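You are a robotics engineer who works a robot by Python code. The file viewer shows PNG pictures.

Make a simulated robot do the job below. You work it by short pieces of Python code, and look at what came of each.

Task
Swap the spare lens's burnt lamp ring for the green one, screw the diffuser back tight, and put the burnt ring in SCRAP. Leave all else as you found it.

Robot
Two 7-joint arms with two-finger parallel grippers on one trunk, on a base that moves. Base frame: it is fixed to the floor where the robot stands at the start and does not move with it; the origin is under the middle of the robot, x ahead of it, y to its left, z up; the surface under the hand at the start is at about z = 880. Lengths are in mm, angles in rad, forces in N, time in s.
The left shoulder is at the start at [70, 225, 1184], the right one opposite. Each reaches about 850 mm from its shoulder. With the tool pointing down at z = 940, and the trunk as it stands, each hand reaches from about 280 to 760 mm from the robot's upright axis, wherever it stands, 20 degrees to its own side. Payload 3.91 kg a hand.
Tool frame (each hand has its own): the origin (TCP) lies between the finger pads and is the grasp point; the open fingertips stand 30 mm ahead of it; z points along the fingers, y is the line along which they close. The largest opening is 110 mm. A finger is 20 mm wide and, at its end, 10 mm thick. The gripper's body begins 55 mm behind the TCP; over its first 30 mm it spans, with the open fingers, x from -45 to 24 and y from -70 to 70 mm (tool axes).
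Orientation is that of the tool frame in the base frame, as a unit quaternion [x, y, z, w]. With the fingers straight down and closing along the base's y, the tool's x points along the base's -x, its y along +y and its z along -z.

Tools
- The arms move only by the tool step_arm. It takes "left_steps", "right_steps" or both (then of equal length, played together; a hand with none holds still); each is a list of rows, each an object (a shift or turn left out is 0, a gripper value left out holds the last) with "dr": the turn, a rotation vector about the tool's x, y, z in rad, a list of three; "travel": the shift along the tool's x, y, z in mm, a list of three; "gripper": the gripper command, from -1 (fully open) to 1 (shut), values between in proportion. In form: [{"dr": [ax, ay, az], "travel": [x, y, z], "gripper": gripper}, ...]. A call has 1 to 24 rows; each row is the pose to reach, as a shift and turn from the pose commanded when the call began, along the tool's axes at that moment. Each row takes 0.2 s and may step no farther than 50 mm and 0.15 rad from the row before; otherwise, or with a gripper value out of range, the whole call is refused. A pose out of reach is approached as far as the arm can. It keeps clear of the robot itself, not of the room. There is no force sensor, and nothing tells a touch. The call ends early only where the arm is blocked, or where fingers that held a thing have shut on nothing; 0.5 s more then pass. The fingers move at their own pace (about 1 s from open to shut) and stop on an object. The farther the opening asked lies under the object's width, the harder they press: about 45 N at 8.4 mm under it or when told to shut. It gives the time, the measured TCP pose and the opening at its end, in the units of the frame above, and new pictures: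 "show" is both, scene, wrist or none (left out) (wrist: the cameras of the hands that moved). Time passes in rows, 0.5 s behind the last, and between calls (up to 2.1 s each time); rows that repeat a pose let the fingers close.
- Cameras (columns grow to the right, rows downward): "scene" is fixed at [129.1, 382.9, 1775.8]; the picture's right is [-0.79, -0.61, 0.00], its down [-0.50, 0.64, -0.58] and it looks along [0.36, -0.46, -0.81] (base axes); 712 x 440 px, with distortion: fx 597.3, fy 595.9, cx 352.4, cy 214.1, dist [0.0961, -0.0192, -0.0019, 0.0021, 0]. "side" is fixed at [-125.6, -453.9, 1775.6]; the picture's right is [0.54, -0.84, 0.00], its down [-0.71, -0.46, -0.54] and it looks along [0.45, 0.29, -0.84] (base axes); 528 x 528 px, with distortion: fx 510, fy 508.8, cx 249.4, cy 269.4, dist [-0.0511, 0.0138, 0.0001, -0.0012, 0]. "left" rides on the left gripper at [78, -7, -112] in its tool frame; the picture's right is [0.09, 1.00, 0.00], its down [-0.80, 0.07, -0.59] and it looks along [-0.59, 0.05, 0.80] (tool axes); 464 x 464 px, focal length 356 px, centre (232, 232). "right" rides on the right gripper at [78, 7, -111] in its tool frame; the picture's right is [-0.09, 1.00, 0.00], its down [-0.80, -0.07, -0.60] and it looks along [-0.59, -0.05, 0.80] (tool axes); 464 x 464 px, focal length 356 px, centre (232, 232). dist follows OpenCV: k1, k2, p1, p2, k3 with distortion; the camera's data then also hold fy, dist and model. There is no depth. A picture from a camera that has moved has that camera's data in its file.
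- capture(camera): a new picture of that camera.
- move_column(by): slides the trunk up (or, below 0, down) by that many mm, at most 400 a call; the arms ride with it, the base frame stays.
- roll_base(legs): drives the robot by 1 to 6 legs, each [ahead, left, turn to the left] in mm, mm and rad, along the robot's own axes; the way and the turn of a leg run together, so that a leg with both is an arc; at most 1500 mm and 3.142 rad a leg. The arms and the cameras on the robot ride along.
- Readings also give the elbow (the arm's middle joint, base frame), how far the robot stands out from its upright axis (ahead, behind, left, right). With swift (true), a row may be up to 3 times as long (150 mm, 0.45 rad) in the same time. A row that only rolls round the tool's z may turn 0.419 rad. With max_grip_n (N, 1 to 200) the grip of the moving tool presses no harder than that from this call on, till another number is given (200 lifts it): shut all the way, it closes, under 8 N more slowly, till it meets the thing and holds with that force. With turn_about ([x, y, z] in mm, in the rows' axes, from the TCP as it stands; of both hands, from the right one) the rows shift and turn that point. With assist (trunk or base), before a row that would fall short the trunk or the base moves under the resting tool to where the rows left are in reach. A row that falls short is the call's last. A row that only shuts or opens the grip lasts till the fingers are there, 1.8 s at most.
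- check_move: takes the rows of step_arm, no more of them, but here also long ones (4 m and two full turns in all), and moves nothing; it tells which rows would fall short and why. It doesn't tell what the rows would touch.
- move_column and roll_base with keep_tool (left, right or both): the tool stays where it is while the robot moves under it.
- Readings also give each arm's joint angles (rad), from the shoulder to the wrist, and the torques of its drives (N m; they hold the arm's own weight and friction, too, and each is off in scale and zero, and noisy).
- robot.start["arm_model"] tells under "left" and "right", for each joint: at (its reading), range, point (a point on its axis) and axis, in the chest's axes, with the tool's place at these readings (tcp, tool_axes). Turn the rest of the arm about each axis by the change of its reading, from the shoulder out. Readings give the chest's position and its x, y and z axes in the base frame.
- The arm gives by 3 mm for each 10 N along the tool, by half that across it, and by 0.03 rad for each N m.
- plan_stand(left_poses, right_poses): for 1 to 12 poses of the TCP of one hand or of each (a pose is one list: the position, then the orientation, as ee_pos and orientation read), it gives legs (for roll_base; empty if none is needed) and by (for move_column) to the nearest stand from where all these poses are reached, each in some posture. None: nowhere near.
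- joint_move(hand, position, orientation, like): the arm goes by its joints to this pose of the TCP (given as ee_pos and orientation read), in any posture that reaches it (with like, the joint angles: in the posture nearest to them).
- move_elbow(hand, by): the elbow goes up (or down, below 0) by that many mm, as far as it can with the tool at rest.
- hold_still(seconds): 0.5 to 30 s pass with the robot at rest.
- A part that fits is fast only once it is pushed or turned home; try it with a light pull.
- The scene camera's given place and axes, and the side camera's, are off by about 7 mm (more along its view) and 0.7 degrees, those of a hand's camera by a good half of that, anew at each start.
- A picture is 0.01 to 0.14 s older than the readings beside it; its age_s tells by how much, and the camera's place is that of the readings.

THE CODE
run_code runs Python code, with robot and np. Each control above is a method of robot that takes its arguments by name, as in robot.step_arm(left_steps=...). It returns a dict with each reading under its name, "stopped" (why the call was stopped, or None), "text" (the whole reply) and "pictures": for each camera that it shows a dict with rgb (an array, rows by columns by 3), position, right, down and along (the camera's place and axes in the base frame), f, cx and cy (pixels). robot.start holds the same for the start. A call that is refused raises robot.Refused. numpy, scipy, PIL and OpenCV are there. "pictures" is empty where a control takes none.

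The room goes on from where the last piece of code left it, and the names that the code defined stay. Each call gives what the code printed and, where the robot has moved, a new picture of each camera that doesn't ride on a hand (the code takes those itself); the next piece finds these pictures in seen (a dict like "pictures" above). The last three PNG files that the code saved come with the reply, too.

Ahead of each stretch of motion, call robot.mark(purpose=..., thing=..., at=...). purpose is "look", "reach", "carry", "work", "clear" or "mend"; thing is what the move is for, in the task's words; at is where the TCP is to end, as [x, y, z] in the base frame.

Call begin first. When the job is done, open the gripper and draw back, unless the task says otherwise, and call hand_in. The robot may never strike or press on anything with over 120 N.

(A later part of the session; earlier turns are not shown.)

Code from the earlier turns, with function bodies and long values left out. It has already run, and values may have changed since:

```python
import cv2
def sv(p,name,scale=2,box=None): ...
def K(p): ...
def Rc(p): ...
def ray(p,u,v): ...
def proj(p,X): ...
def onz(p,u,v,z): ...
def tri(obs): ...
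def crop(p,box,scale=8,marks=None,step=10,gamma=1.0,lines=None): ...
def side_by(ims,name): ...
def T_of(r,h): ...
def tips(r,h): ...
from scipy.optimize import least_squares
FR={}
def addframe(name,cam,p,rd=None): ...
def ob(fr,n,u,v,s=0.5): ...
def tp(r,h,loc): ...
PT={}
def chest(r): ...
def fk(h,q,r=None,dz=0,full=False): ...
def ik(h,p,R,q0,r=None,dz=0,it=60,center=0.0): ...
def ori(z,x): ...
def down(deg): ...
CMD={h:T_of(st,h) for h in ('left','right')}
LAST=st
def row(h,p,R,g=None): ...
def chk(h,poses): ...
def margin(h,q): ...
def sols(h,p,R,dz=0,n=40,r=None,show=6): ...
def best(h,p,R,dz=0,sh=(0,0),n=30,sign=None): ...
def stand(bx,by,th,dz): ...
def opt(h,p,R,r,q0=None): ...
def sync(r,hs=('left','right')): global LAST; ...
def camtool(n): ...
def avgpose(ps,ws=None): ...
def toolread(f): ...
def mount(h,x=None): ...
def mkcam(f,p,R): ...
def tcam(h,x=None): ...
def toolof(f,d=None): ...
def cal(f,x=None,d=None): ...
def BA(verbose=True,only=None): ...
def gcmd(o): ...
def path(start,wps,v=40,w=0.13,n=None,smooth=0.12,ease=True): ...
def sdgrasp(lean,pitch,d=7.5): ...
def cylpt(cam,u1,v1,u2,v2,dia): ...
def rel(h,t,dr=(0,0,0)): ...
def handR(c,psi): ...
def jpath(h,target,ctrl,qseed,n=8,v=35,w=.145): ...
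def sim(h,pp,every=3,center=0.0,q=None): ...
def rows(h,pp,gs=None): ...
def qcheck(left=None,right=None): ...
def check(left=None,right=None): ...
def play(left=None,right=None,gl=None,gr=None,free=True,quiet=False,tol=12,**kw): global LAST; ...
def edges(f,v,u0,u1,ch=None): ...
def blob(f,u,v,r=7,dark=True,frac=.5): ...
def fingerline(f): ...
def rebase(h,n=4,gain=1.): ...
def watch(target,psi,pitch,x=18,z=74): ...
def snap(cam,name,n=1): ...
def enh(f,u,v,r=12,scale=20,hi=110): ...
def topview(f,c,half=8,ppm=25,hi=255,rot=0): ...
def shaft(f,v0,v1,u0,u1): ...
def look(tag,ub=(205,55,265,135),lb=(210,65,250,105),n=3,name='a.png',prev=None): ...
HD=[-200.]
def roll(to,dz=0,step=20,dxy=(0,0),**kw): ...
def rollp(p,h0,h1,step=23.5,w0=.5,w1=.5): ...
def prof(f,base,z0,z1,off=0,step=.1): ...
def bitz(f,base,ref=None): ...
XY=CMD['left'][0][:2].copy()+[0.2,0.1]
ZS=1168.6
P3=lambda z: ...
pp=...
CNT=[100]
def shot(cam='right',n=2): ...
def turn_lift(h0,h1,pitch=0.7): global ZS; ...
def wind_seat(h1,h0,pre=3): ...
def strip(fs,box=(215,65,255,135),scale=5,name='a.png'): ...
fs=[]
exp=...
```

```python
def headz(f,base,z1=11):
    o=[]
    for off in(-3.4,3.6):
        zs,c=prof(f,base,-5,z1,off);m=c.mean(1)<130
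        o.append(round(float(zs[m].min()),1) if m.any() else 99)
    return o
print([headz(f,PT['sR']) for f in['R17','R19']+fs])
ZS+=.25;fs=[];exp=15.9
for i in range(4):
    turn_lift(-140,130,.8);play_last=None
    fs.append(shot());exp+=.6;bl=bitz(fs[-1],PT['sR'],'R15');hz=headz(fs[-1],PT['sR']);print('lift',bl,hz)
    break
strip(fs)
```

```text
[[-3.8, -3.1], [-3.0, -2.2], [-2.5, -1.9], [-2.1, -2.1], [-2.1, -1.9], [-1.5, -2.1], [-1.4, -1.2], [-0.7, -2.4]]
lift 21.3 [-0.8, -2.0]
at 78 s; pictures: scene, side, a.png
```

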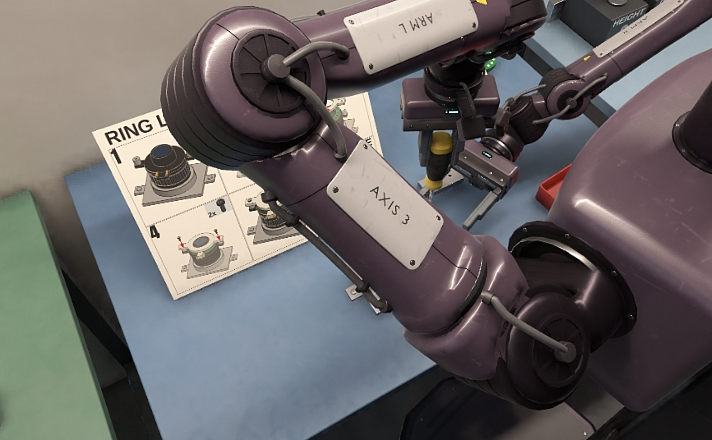

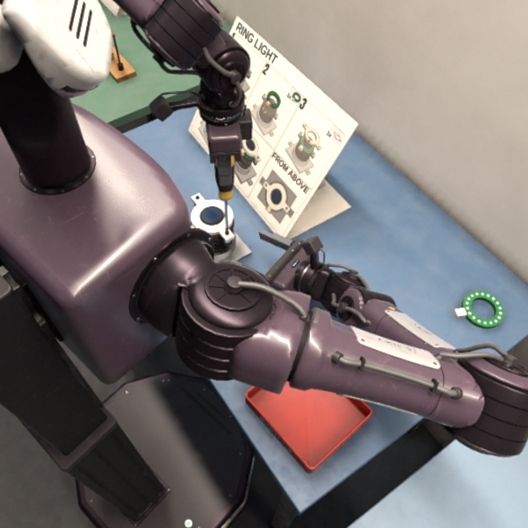

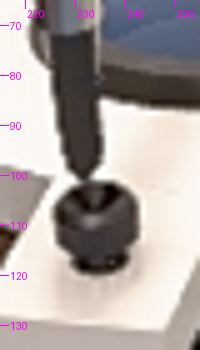

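```python
from scipy import ndimage as ni
def sideview(f,base,w=9,z0=-6,z1=20,ppm=10):
    g=cal(f);rt=np.cross(np.array(base)-g['position'],[0,0,1]);rt/=np.linalg.norm(rt)
    xs=np.arange(-w,w,1/ppm)+.5/ppm;zs=np.arange(z1,z0,-1/ppm)-.5/ppm;U,V=np.meshgrid(xs,zs)
    X=np.array(base)+U.reshape(-1,1)*rt+V.reshape(-1,1)*[0,0,1];Xc=(X-g['position'])@Rc(g).T
    uv=np.c_[Xc[:,0]/Xc[:,2]*356+232,Xc[:,1]/Xc[:,2]*356+232].reshape(*U.shape,2).astype(np.float32)-.5
    return xs,zs,cv2.remap(np.asarray(FR[f]['rgb'],np.float32),uv[...,0],uv[...,1],cv2.INTER_CUBIC)
def head(f,base,z1=14,th=125):
    xs,zs,a=sideview(f,base,7,-6,z1);m=ni.binary_fill_holes(a.mean(2)<th)
    yy,xx=np.mgrid[-25:26,-36:37];m=ni.binary_opening(m,(xx/36)**2+(yy/25)**2<=1)
    if not m.any():return None
    y,x=np.nonzero(m);return round(float(xs[x].mean()),2),round(float(zs[y].mean()),2)
print([head(f,PT['sR']) for f in['R15','R17','R19','R20']+['R%d'%i for i in range(101,108)]])
XY+=[.3,0];last=head(fs[-1],PT['sR'])[1];fs=[]
for i in range(3):
    wind_seat(130,-140);fs.append(shot());b=bitz(fs[-1],PT['sR'],'R15');hz=head(fs[-1],PT['sR']);print('seat',b,hz)
    if hz is None or abs(b-hz[1]-13.4)>1.1:break
    turn_lift(-140,130,.8);fs.append(shot());bl=bitz(fs[-1],PT['sR'],'R15');hz=head(fs[-1],PT['sR']);print('lift',bl,hz,LAST['clock'])
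    if hz is None or not .25<hz[1]-last<1.2:break
    last=hz[1]
strip(fs,scale=6)
```

```text
[(-0.13, -0.09), (0.25, -0.38), (0.22, 0.46), (0.37, 0.24), (0.18, 0.85), (0.55, 0.8), (0.31, 1.19), (0.62, 1.22), (0.33, 1.76), (0.69, 1.81), (0.45, 2.05)]
seat 16.4 (0.79, 2.55)
lift 19.8 (0.36, 2.61) 84.6
seat 16.4 (0.31, 2.58)
lift 23.1 (1.06, 2.28) 91.4
at 91 s; pictures: scene, side, a.png
```

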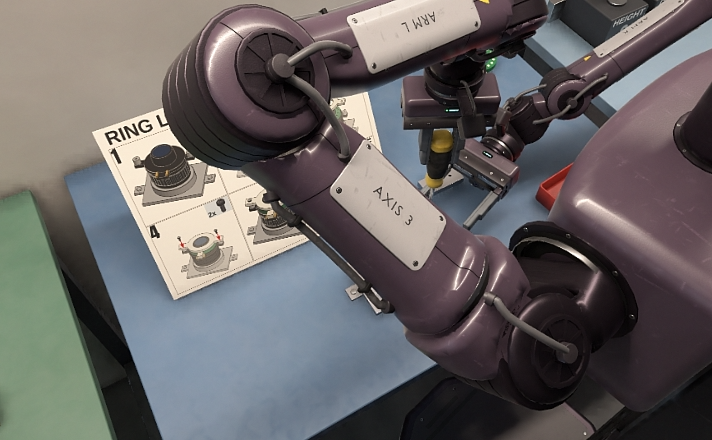

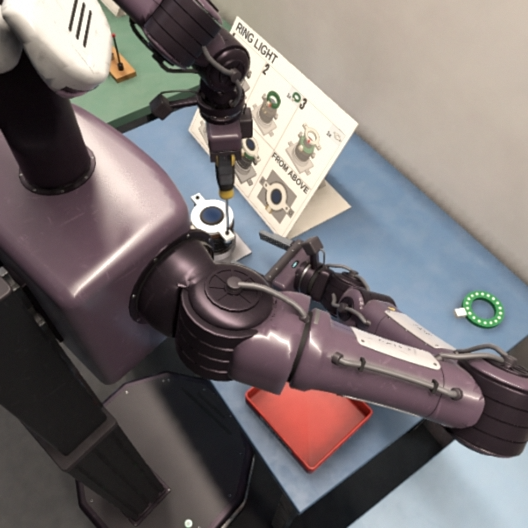

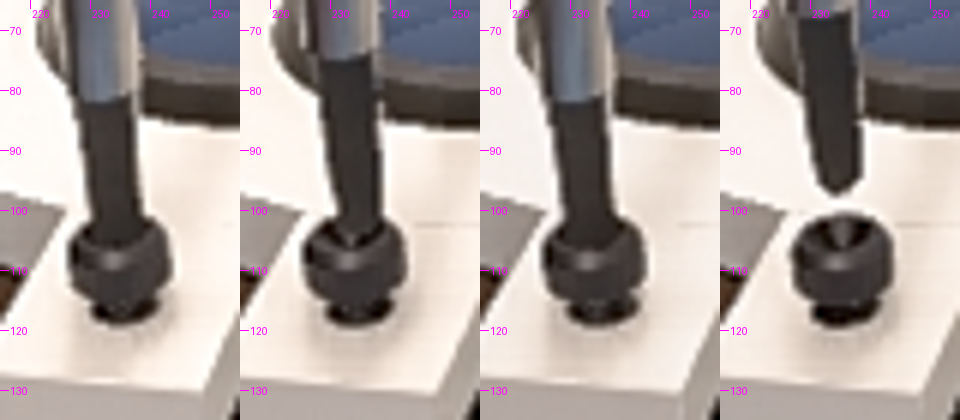

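```python
XYR=XY.copy();ZSR0=1168.0
sR=PT['sR'].copy();sL=PT['sL'].copy()
XY=XYR+(sL-sR)[:2];ZS=ZSR0+(sL-sR)[2]
p0=CMD['left'][0];p1=P3(ZS+7)
n=12;wt=np.ones(n);wt[[0,-1]]=.35;wt[[1,-2]]=.85;t=np.cumsum(wt)/wt.sum();s=(1-np.cos(np.pi*t))/2
pp=[(p0+(p1-p0)*b+[0,0,14*np.sin(np.pi*a)],down(130+(-113-130)*a)) for a,b in zip(t,s)]
robot.mark(purpose='reach',thing='diffuser screw',at=P3(ZS).tolist())
if check(left=pp):
    play(left=pp,swift=True);HD[0]=-113
    look('21',ub=(255,0,305,50))
```

```text
check: every row is in reach
left t 94.4 at [ 400.8    5.  1175.2] err [0.48 0.52 0.54] [ 0.06 -0.1  -0.  ] open 28.4 q [ 2.58  0.65 -2.09  2.29 -1.16  0.68 -1.8 ] tq [ 7.8  -2.22  6.17 -3.93 -0.14 -0.03  0.04]
at 94 s; pictures: scene, side, a.png
```

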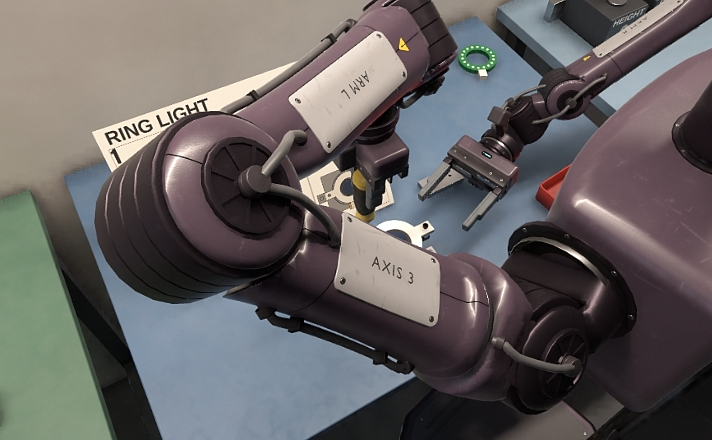

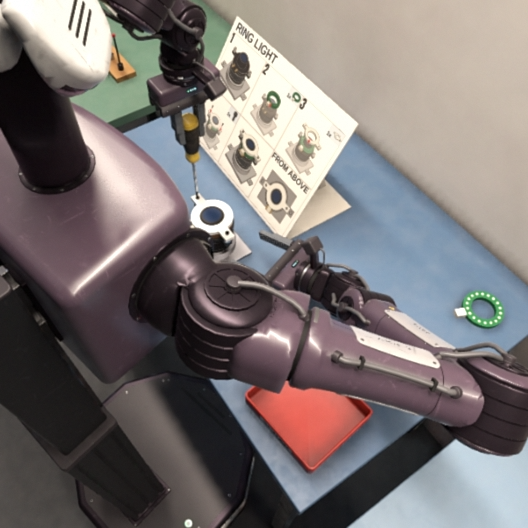

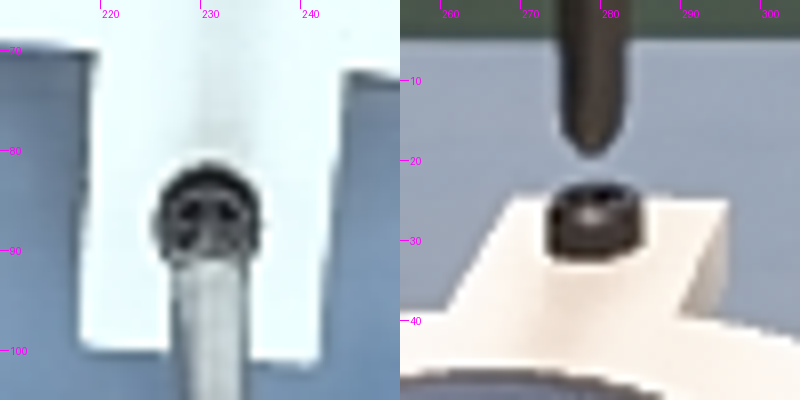

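```python
def lhead(f,th=120):
    """screw head centre in the left picture from the visible outer arc"""
    a=np.asarray(FR[f]['rgb'],np.float32).mean(2);c=np.array([230.7,87.])
    for it in range(3):
        pts=[]
        for an in np.radians(np.arange(-200,21,10)):
            d=np.array([np.cos(an),np.sin(an)]);rs=np.arange(9,2,-.1);uv=(c+rs[:,None]*d-.5).astype(np.float32)
            pr=cv2.remap(a,uv[None,:,0],uv[None,:,1],cv2.INTER_LINEAR)[0];k=np.nonzero(pr<th)[0]
            if len(k) and k[0]>0:pts.append(c+rs[k[0]]*d)
        pts=np.array(pts)
        if len(pts)<6:return None
        c=least_squares(lambda x:np.linalg.norm((pts-x)/[1,1.06],axis=1)-5.1,c,loss='soft_l1',f_scale=.3).x
    return c
print([lhead(f) for f in('L16','L17','L18','L19','L20','L21')])
robot.mark(purpose='work',thing='diffuser screw',at=P3(ZS).tolist())
play(left=[(P3(ZS+z),down(-113)) for z in(3,0,-4.5)],free=False)
fs=[shot()];l=shot('left');print(lhead(l))
def headL(f):
    FR[f]['tool']=toolof('R15');return head(f,PT['sL'],8,95)
print(headL('R21'),headL(fs[0]))
def turn_lift(h0,h1,pitch=0.7,slow=False,lift=6.5):
    global ZS
    p=CMD['left'][0]
    pp=([(p,down(h0+a)) for a in(5,14,27)]+rollp(p,h0+27,h1,w0=.8)) if slow else rollp(p,h0,h1)
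    ZS+=pitch*(h1-h0)/360
    pp+=[(P3(ZS+1),down(h1)),(P3(ZS+lift),down(h1))]
    play(left=pp,free=False,quiet=True);HD[0]=h1
if np.linalg.norm(lhead(l)-lhead('L18'))<.7 and check(left=rollp(CMD['left'][0],-113,157)):
    turn_lift(-113,157,slow=True);fs.append(shot());print(headL(fs[-1]),lhead(shot('left')),LAST['left_joint angles'])
    wind_seat(157,-113);fs.append(shot());print(headL(fs[-1]),lhead(shot('left')),LAST['left_ee_pos'])
strip(fs,(258,0,300,45),10)
```

```text
[array([231.28,  86.69]), array([230.68,  89.16]), array([230.92,  89.31]), array([230.9 ,  89.37]), array([230.96,  89.37]), array([230.9 ,  87.11])]
left t 95.1 at [ 399.5    3.9 1168.6] err [-0.82 -0.58  5.44] [ 0.19 -0.29 -0.1 ] open 28.4 q [ 2.57  0.65 -2.1   2.3  -1.15  0.65 -1.8 ] tq [ 3.15 -4.75  4.14 -1.92  0.17 -0.17  0.02]
[231.13  89.34]
(0.11, -0.15) (0.76, -0.16)
check: every row is in reach
(0.65, 0.1) [232.47  86.66] [2.478, 0.682, -1.979, 2.279, -1.269, 0.641, 2.883]
(0.78, 0.48) [231.22  89.25] [400.8, 2.9, 1168.6]
at 102 s; pictures: scene, side, a.png
```

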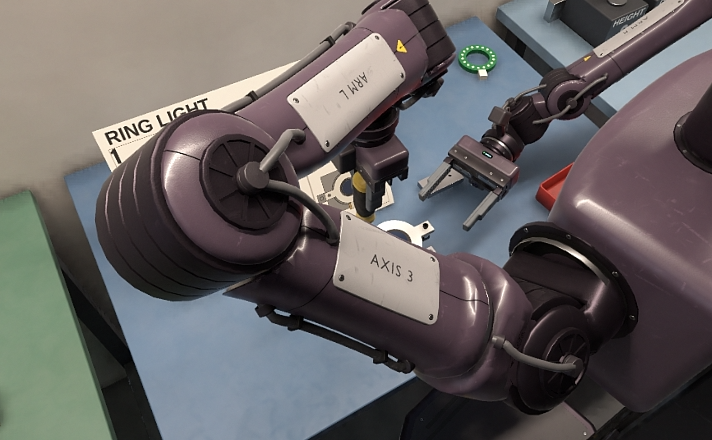

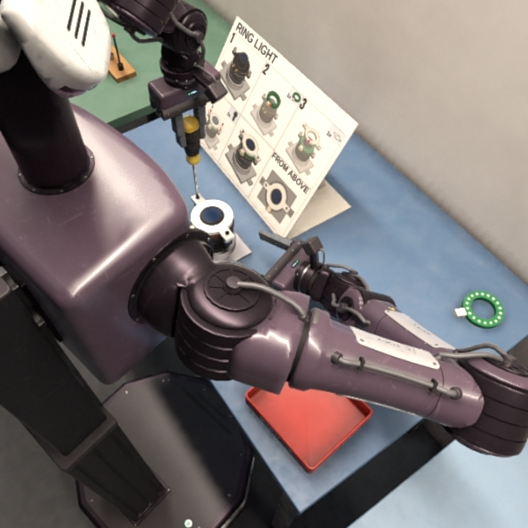

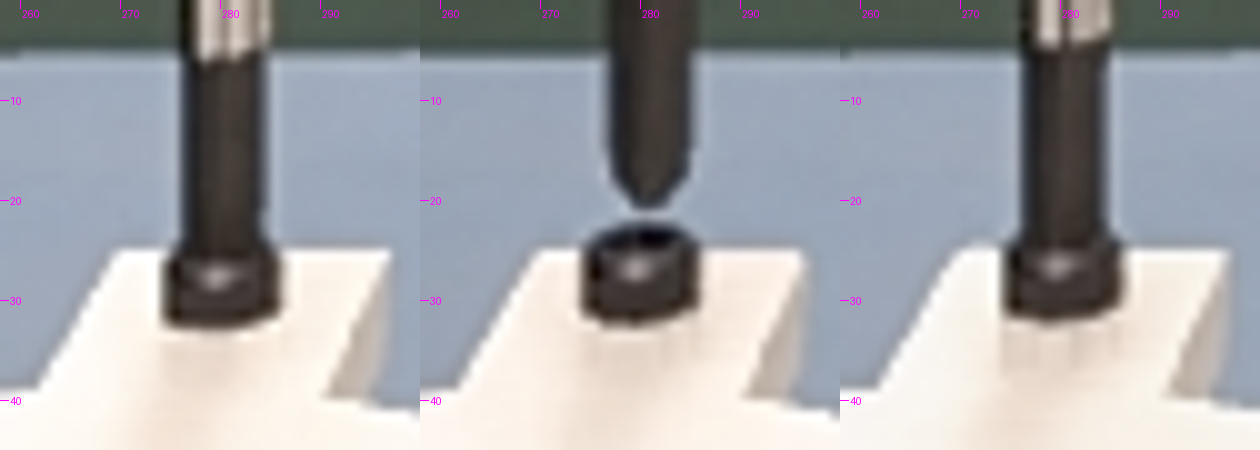

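```python
SEAT=np.array([231.05,89.3]);XY+=[0,-.3];fs=[]
for i in range(5):
    turn_lift(-113,157);fs.append(shot());print('lift',headL(fs[-1]),lhead(shot('left')),LAST['clock'])
    if i==4:break
    wind_seat(157,-113);f=shot();lh=lhead(shot('left'));print('seat',headL(f),lh,LAST['left_ee_pos'])
    if np.linalg.norm(lh-SEAT)>.8:fs.append(f);break
strip(fs,(258,0,300,45),7)
crop(FR[fs[-1]],(160,0,360,180),5).save('b.png')
```

```text
lift (0.68, 0.14) [232.    85.84] 105.6
seat (0.95, 0.8) [231.31  89.18] [401.4, 4.6, 1170.3]
lift (0.39, 0.79) [232.74  87.3 ] 112.4
seat (0.44, 1.36) [231.33  89.32] [400.8, 3.9, 1170.5]
lift (0.47, 1.36) [232.66  86.78] 119.3
seat (0.98, 2.12) [231.36  89.3 ] [400.9, 3.6, 1170.4]
lift (0.26, 2.17) [233.18  87.71] 126.1
seat (0.91, 2.48) [231.31  89.21] [400.4, 3.5, 1171.6]
lift (0.34, 2.3) [233.65  85.91] 132.9
at 133 s; pictures: scene, side, a.png, b.png
```

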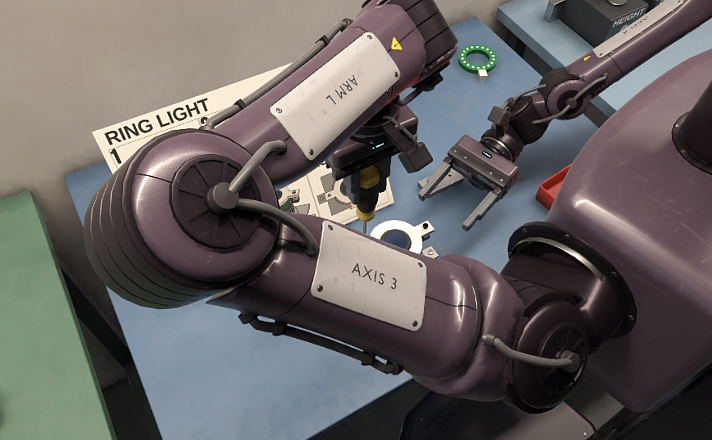

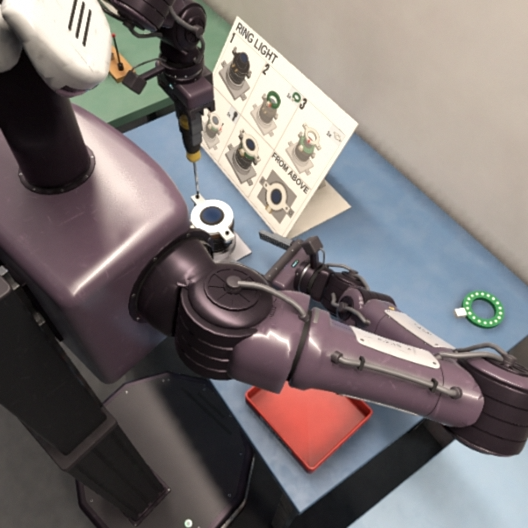

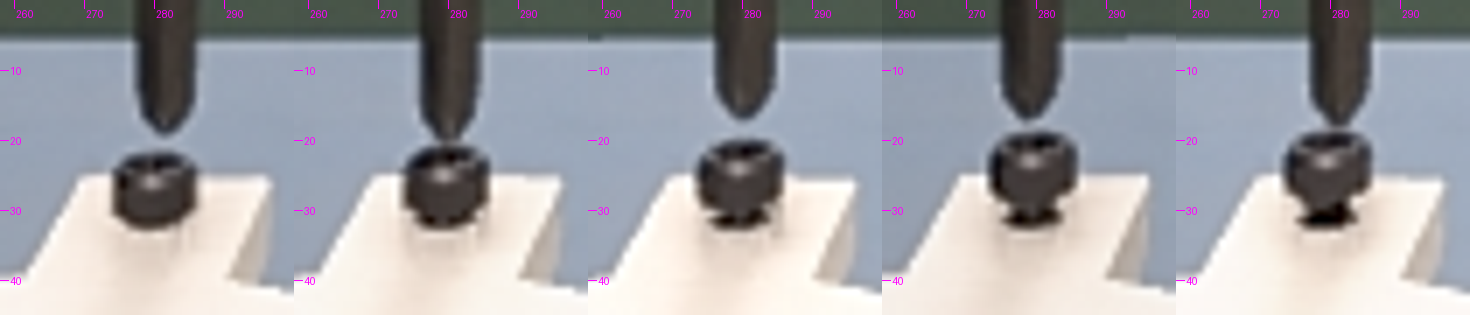

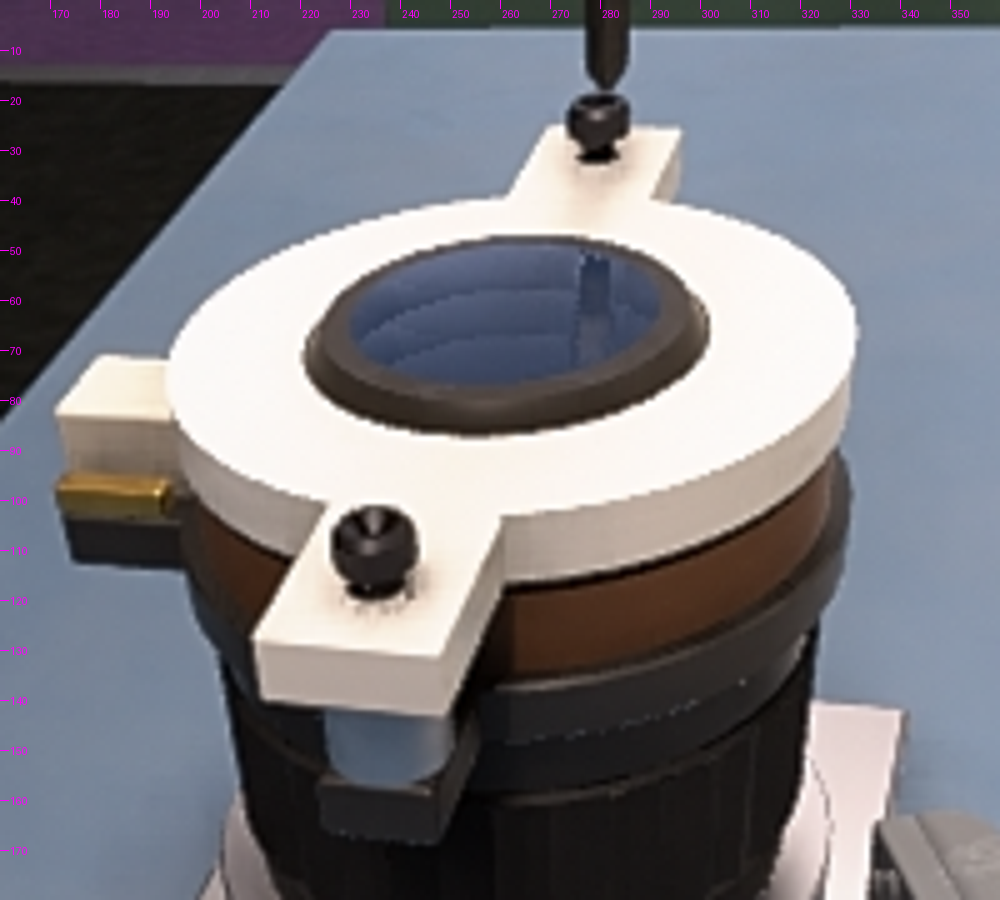

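```python
XYL=XY.copy();ZSL0=ZS-3.15
fr=fs[-1];FR[fr]['tool']=toolof('R15');g=cal(fr);RV=fr
C=(PT['sR']+PT['sL'])/2;ed=(PT['sL']-PT['sR'])*[1,1,0];print(C,np.linalg.norm(ed),np.degrees(np.arctan2(ed[1],ed[0])));ed/=np.linalg.norm(ed);nd=np.array([ed[1],-ed[0],0])
def circ(c,r,z,a0=0,a1=360):
    a=np.radians(np.linspace(a0,a1,73));return np.c_[c[0]+r*np.cos(a),c[1]+r*np.sin(a),np.full(73,z)]
def LP(n,t,z):return np.r_[C[:2],0]+nd*n+ed*t+[0,0,z]
def loc(X):return np.array([(X-C)@nd,(X-C)@ed,X[2]])
for nme,o in dict(e1=[('R15',209.2,126.3),('L15',223,66.3),('L9',157,141.5)],e2=[('R15',247,130),('L15',208,105.5),('L9',162.3,124.5)],t1=[(RV,171,82.5),('L9',97.5,156)],t2=[(RV,180.5,71),('L9',83.5,150.5)]).items():
    X,r_=tri([(cal(a),u,v) for a,u,v in o]);print(nme,loc(X),r_)
lines=lambda g:[proj(g,circ(C,41,979.3)),proj(g,circ(C,41,973.3)),proj(g,circ(C,41,962.5)),proj(g,circ(C,43,962.5)),proj(g,circ(C,24,979.3)),proj(g,[LP(-10,-66,979.3),LP(10,-66,979.3),LP(10,66,979.3),LP(-10,66,979.3),LP(-10,-66,979.3)])]
crop(FR['R15'],(160,0,360,180),5,lines=lines(cal('R15')),gamma=.7).save('a.png');crop(FR['L15'],(190,10,380,170),5,lines=lines(cal('L15'))).save('b.png')
```

```text
[379.06 -47.71 981.15] 111.54529833000238 67.18379711620301
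e1 [ -9.86 -66.81 980.  ] [0.16, 0.72, 0.7]
e2 [ 15.84 -69.52 986.48] [5.9, 6.41, 2.76]
t1 [-59.25  -7.6  970.13] [0.65, 0.65]
t2 [-58.99   8.72 970.02] [0.53, 0.53]
at 133 s; pictures: a.png, b.png
```

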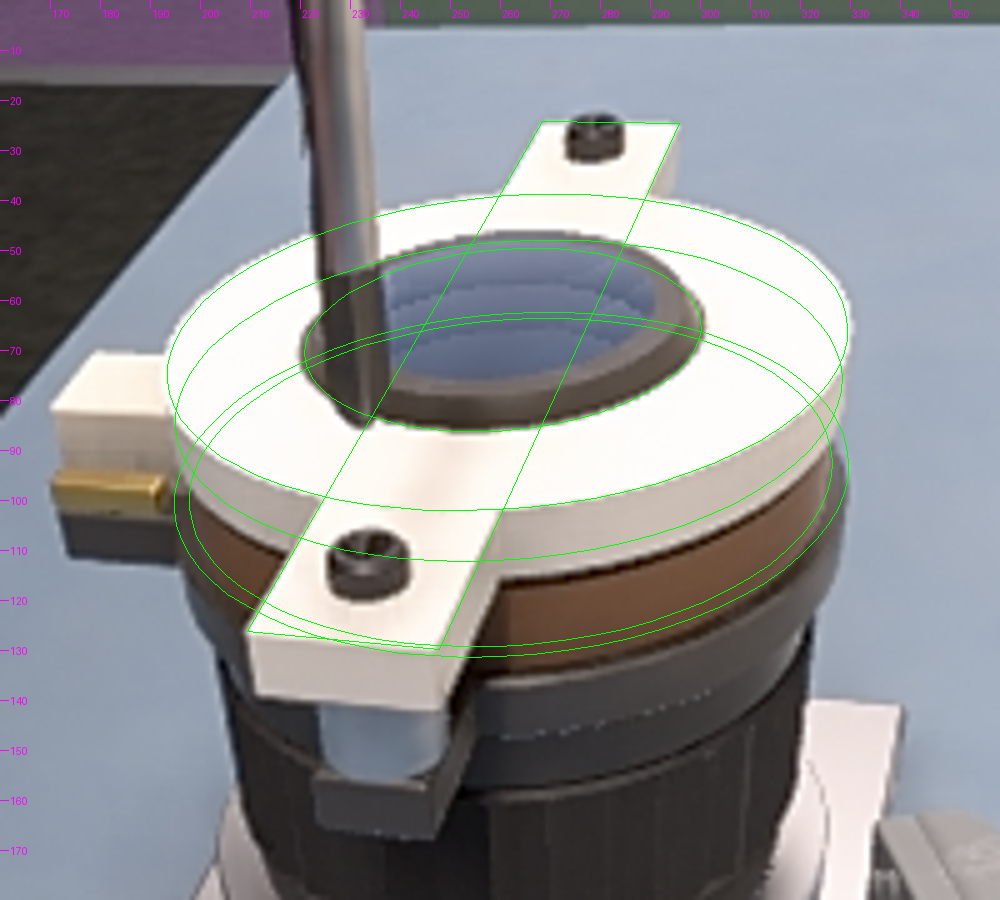

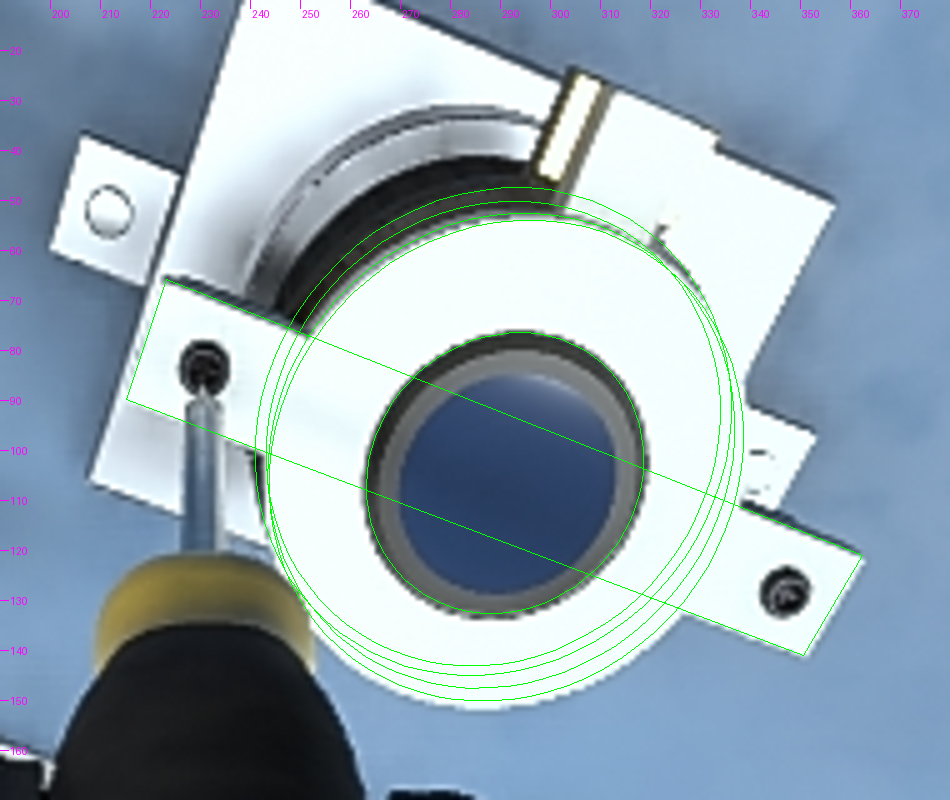

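```python
rebase('right',2,.5)
p0=CMD['left'][0]
ppL=path(CMD['left'],[(p0+[3,10,22],down(157)),([465,175,1200],down(150))],v=28)
top=np.r_[C[:2],1030.]
ppR=path(CMD['right'],[([353,-170,1035],watch(sR,90,35)[1]),([372,-85,1065],watch(sR,105,75)[1]),(top,down(112))],v=30,w=.12)
print(len(ppL),len(ppR));sim('right',ppR,5);sim('left',ppL,5)
if check(left=ppL,right=ppR):
    robot.mark(purpose='reach',thing='diffuser',at=[C[0],C[1],1003.5])
    play(left=ppL,right=ppR,gr=102)
    snap('right','R22',3);g=cal('R22');crop(FR['R22'],(60,20,420,320),3,step=20,lines=lines(g)[:1]+lines(g)[4:]).save('a.png')
    p,R=toolof('R22');print(R.inv().apply(LP(0,0,979.3)-p))
```

```text
rebase right [ 0.74  0.61 -0.6 ] [-0.17 -0.03  0.02]
9 14
   0 [ 352. -174.  984.] [ 1.36  1.12 -2.17  2.05 -0.01  0.59 -2.34] elb [ 161. -583. 1252.] 0.0 0.00
   5 [ 358. -147. 1043.] [ 1.79  0.94 -2.05  2.25 -0.57  0.29 -2.04] elb [ 213. -560. 1326.] 0.0 0.00
   10 [ 373.  -81. 1057.] [ 2.    0.28 -1.92  2.05 -0.94  0.31 -1.76] elb [ 322. -408. 1409.] 0.0 0.00
   13 [ 379.  -48. 1030.] [ 2.03 -0.07 -1.95  1.87 -1.05  0.32 -1.76] elb [ 340. -308. 1418.] 0.0 0.00
   0 [ 402.    9. 1188.] [ 2.51  0.69 -1.99  2.25 -1.29  0.68  2.85] elb [ 320.  293. 1485.] 0.0 0.00
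   5 [ 444.  121. 1200.] [ 2.71  0.93 -2.29  2.18 -1.47  0.65  2.3 ] elb [ 270.  358. 1461.] 0.0 0.00
   8 [ 465.  175. 1200.] [ 2.87  0.96 -2.55  2.1  -1.47  0.63  2.04] elb [ 245.  370. 1463.] 0.0 0.00
check: every row is in reach
left t 136.8 at [ 467.   175.7 1200.6] err [2.  0.7 0.6] [-0.14 -0.08 -0.38] open 28.2 q [ 2.89  0.97 -2.55  2.12 -1.47  0.63  2.05] tq [ 5.67 -9.56  6.22 -3.55 -0.19 -0.11 -0.09]
right t 136.8 at [ 379.3  -48.7 1029.9] err [ 0.24 -0.99 -0.1 ] [0.29 0.22 0.17] open 101.8 q [ 2.03 -0.06 -1.94  1.89 -1.05  0.32 -1.75] tq [13.34  3.55  6.54 -3.1   0.03  0.05 -0.01]
[-0.23  0.99 50.45]
at 137 s; pictures: scene, side, a.png
```

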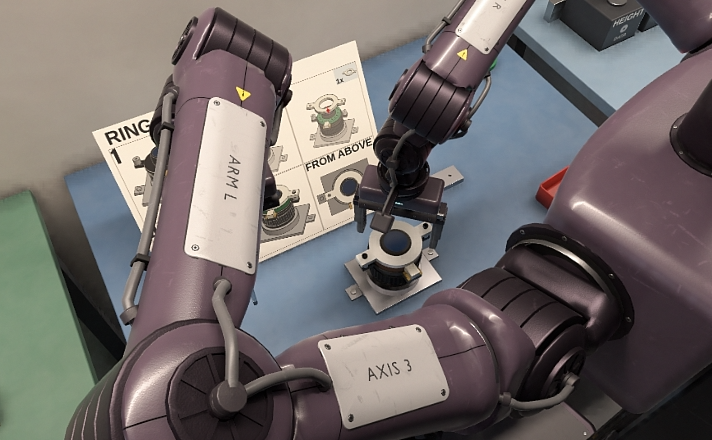

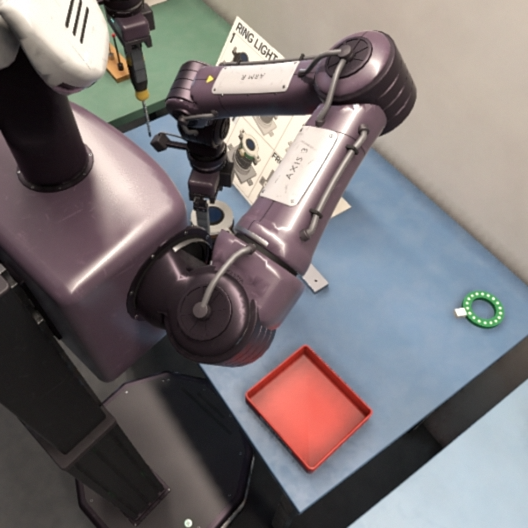

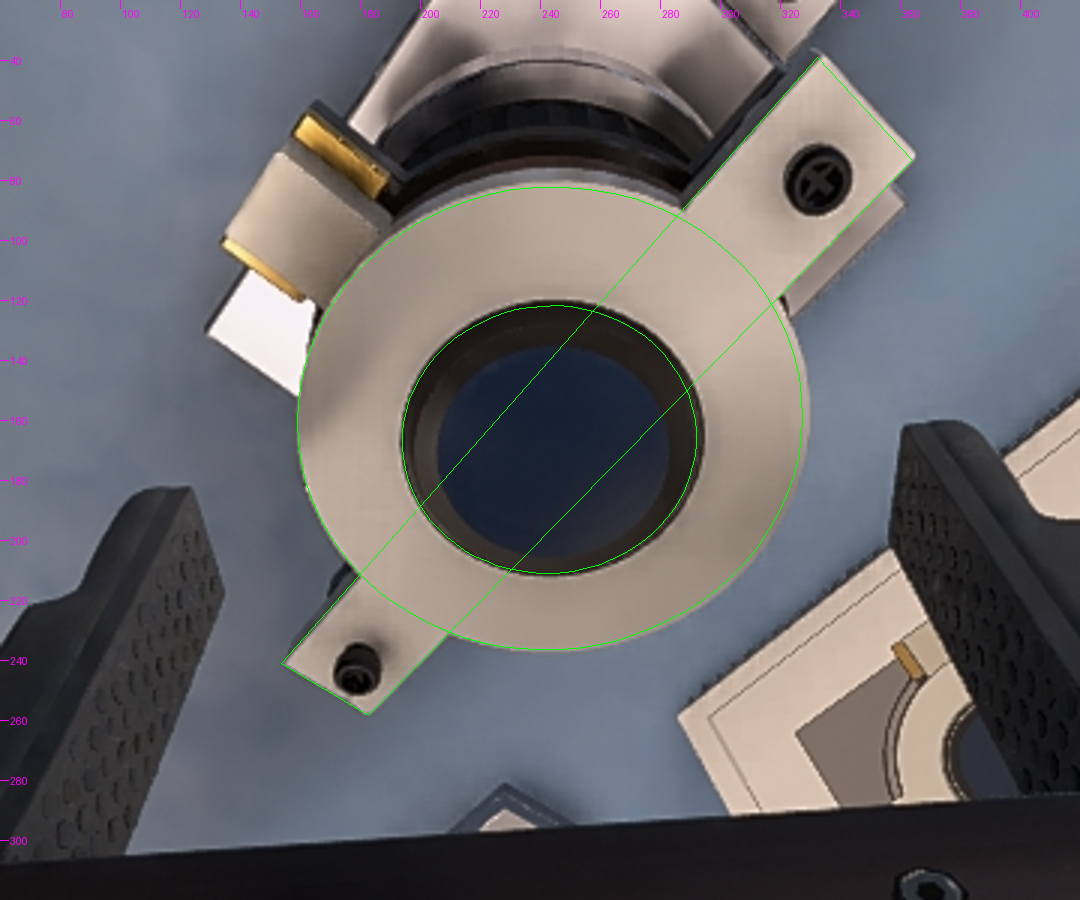

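```python
tg=rel('right',[0,1.3,26])
pp=path(CMD['right'],[tg],v=10)
play(right=pp+[tg],gr=[94]*len(pp)+[0],max_grip_n=25)
snap('right','R23',2);DIFP=CMD['right']
robot.mark(purpose='carry',thing='diffuser',at=[331,-246,913])
p0,R0_=CMD['right']
play(right=[(p0+[0,0,z],R0_) for z in(1.5,4,7)])
snap('right','R24',2)
side_by([crop(FR[n],(100,30,400,300),2.5,step=20) for n in('R23','R24')],'a.png')
```

```text
right t 139.5 at [ 380.7  -47.6 1003.5] err [ 0.44 -0.38 -0.5 ] [-0.19  0.13  0.02] open 80.0 q [ 1.98 -0.09 -1.99  1.86 -1.02  0.27 -1.76] tq [13.9   3.37  6.72 -2.82 -0.09  0.09 -0.08]
right t 140.5 at [ 380.1  -48.5 1010.2] err [-0.16 -1.28 -0.8 ] [-0.13  0.22  0.02] open 80.0 q [ 2.   -0.08 -1.98  1.87 -1.03  0.28 -1.76] tq [13.89  3.29  6.67 -3.02 -0.06  0.1  -0.05]
at 141 s; pictures: scene, side, a.png
```

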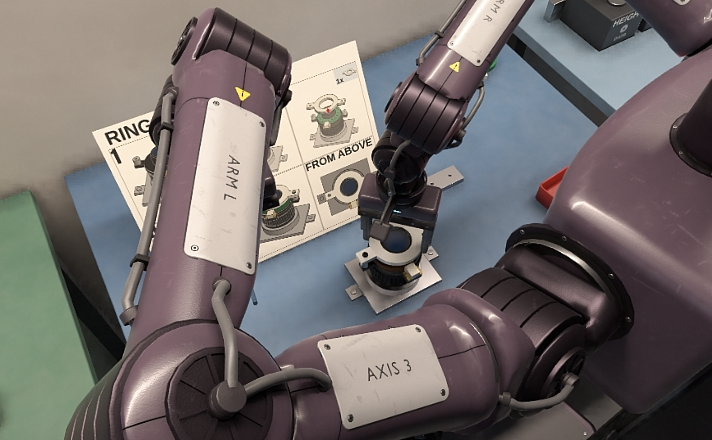

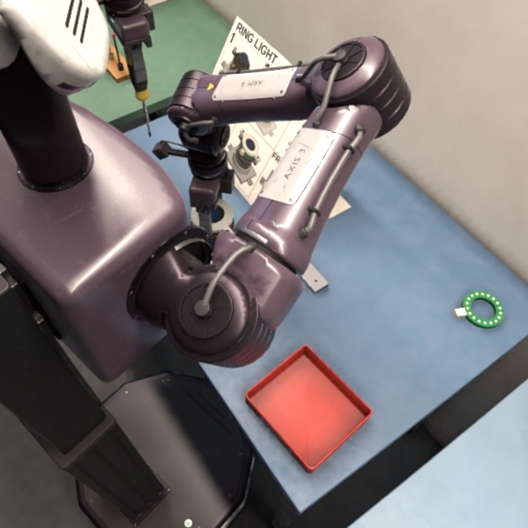

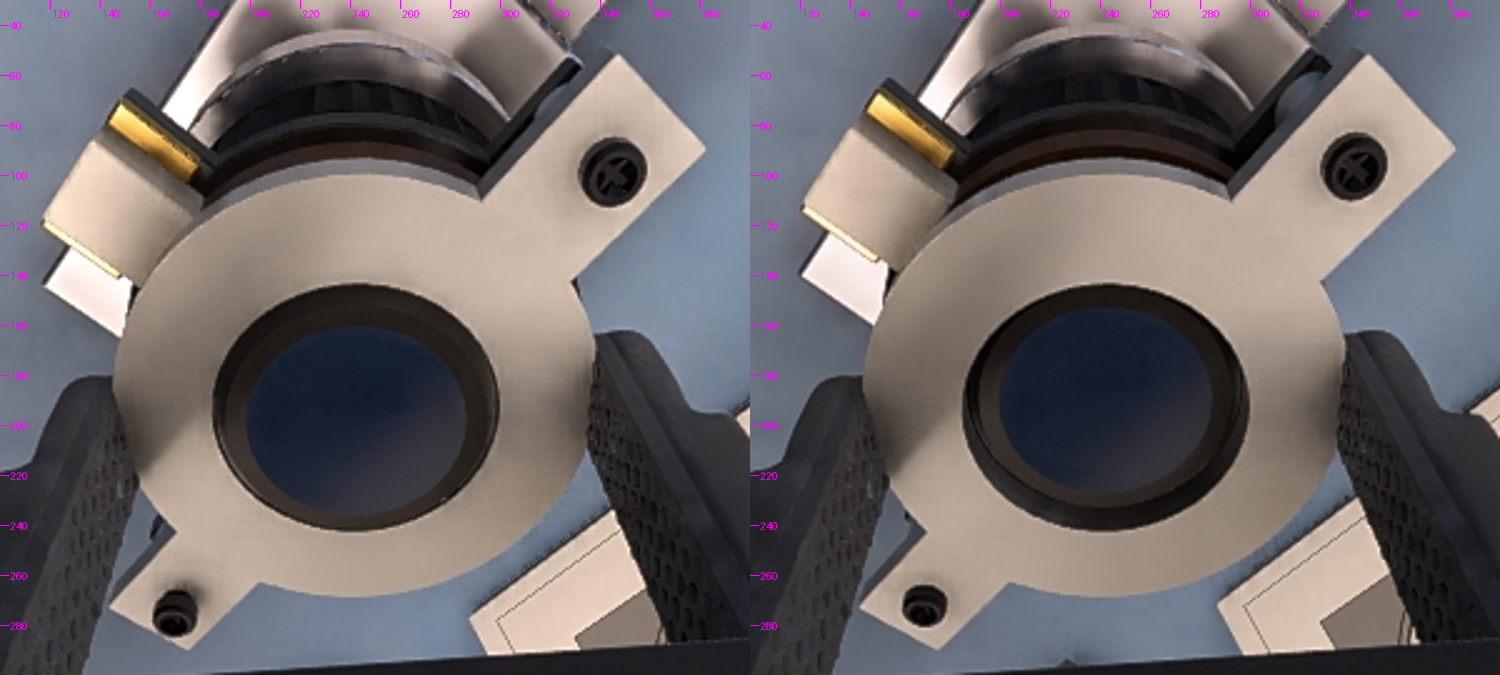

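```python
p0,R0_=CMD['right'];DP=np.array([333,-246,912.5])
pp=path(CMD['right'],[(p0+[0,0,28],R0_),([350,-175,1035],R0_),(DP+[0,0,85],R0_),(DP+[0,0,8],R0_)],v=22,smooth=.06)+[(DP+[0,0,3],R0_),(DP,R0_)]
print([p.round() for p,R in pp])
if check(right=pp):
    play(right=pp);snap('right','R25',2)
    side_by([crop(FR[n],(100,30,400,300),2.5,step=20) for n in('R23','R25')],'a.png')
```

```text
[array([ 380.,  -47., 1020.]), array([ 379.,  -54., 1036.]), array([ 374.,  -74., 1038.]), array([ 369.,  -95., 1038.]), array([ 364., -115., 1037.]), array([ 359., -135., 1036.]), array([ 355., -156., 1036.]), array([ 350., -176., 1032.]), array([ 345., -195., 1024.]), array([ 341., -213., 1015.]), array([ 337., -231., 1005.]), array([ 333., -244.,  990.]), array([ 333., -246.,  969.]), array([ 333., -246.,  948.]), array([ 333., -246.,  930.]), array([ 333., -246.,  920.]), array([ 333., -246.,  916.]), array([ 333., -246.,  912.])]
check: every row is in reach
right t 144.6 at [ 333.8 -246.7  911.3] err [ 0.8 -0.7 -1.2] [-0.19  0.13  0.02] open 80.0 q [ 1.74  0.57 -2.22  2.19 -1.03 -0.19 -2.18] tq [13.26  0.5   5.74  1.22 -0.07 -0.08  0.06]
at 145 s; pictures: scene, side, a.png
```

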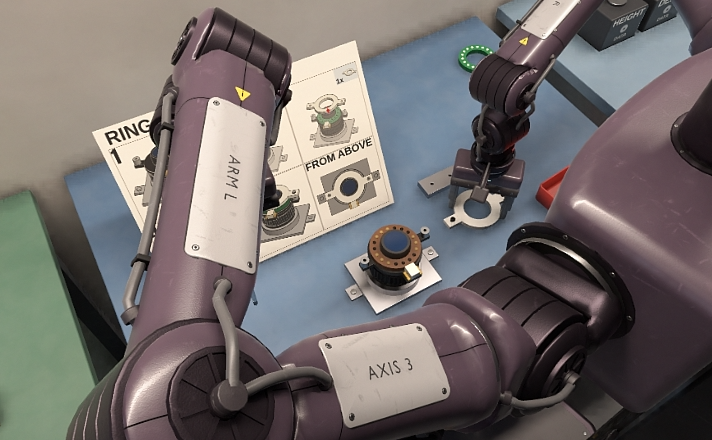

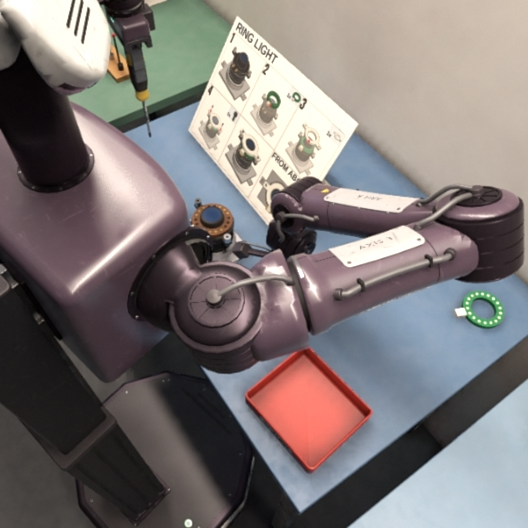

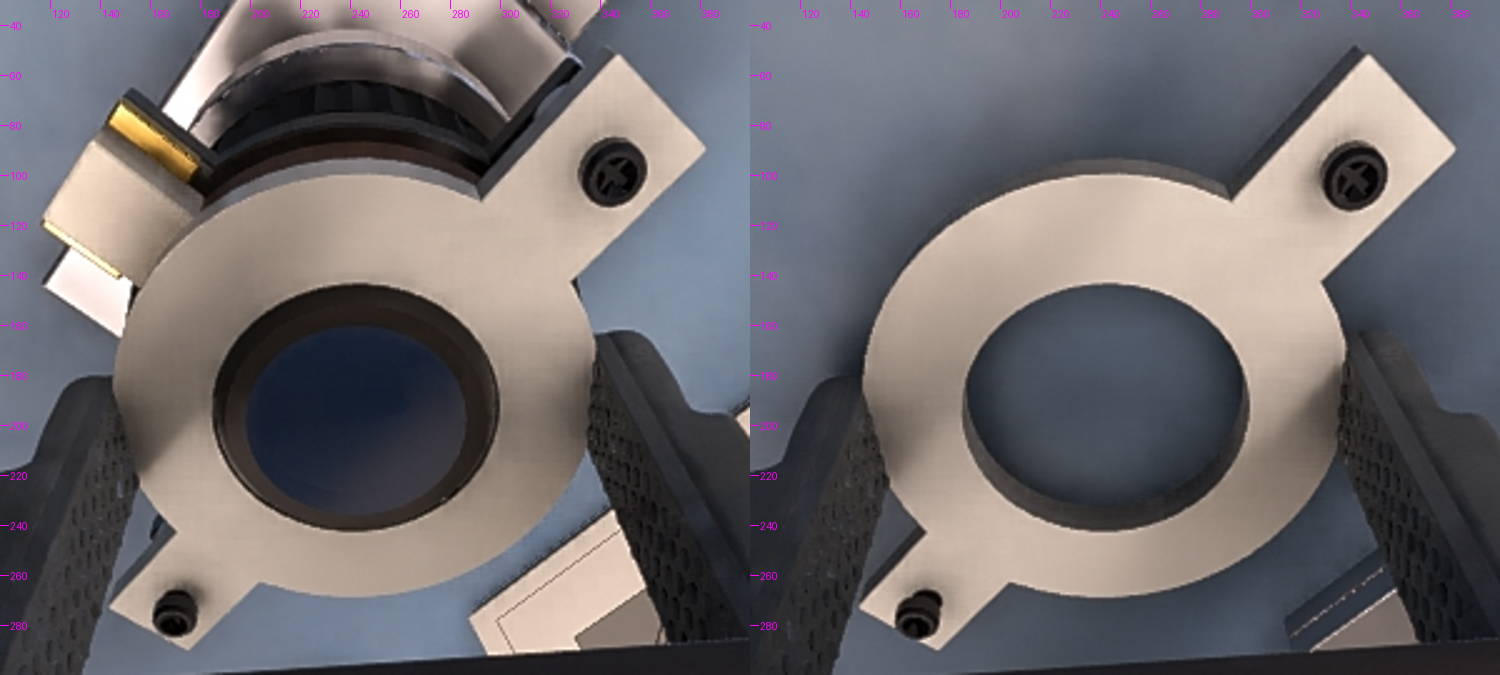

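```python
p0,R0_=CMD['right'];DPC=(p0+[0,0,-.6],R0_)
robot.mark(purpose='clear',thing='diffuser',at=(p0+[0,0,80]).tolist())
play(right=[DPC,DPC],gr=[None,100]);snap('right','R26',2)
robot.mark(purpose='reach',thing='burnt lamp ring',at=[C[0],C[1],993])
top=np.r_[DIFP[0][:2],1020.]
pp=path(CMD['right'],[(p0+[0,0,85],R0_),([350,-175,1034],R0_),(top+[-3,-8,12],R0_),(top,R0_)],v=32,smooth=.06)
if check(right=pp):
    play(right=pp);snap('right','R27',3);g=cal('R27')
    crop(FR['R27'],(60,20,420,320),3,step=20,gamma=.75,lines=[proj(g,circ(C,41.5,971)),proj(g,circ(C,21.3,981.5))]).save('a.png')
    side_by([crop(FR[n],(100,30,400,300),2.5,step=20) for n in('R25','R26')],'b.png')
    p,R=toolof('R27');print(R.inv().apply(LP(0,0,971)-p))
```

```text
right t 145.4 at [ 332.  -246.4  911.3] err [-1.  -0.4 -0.6] [-0.13  0.22  0.02] open 99.7 q [ 1.74  0.56 -2.22  2.19 -1.03 -0.19 -2.17] tq [13.12 -0.43  5.76  1.15 -0.03  0.06 -0.01]
check: every row is in reach
right t 148.1 at [ 380.2  -47.8 1017.3] err [-0.06 -0.58 -2.7 ] [-0.13  0.22 -0.08] open 99.7 q [ 1.88 -0.03 -1.87  1.85 -1.2   0.21 -1.82] tq [14.08  3.12  7.44 -1.59  0.08 -0.07  0.05]
[-0.24 -0.29 46.29]
at 148 s; pictures: scene, side, a.png, b.png
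```

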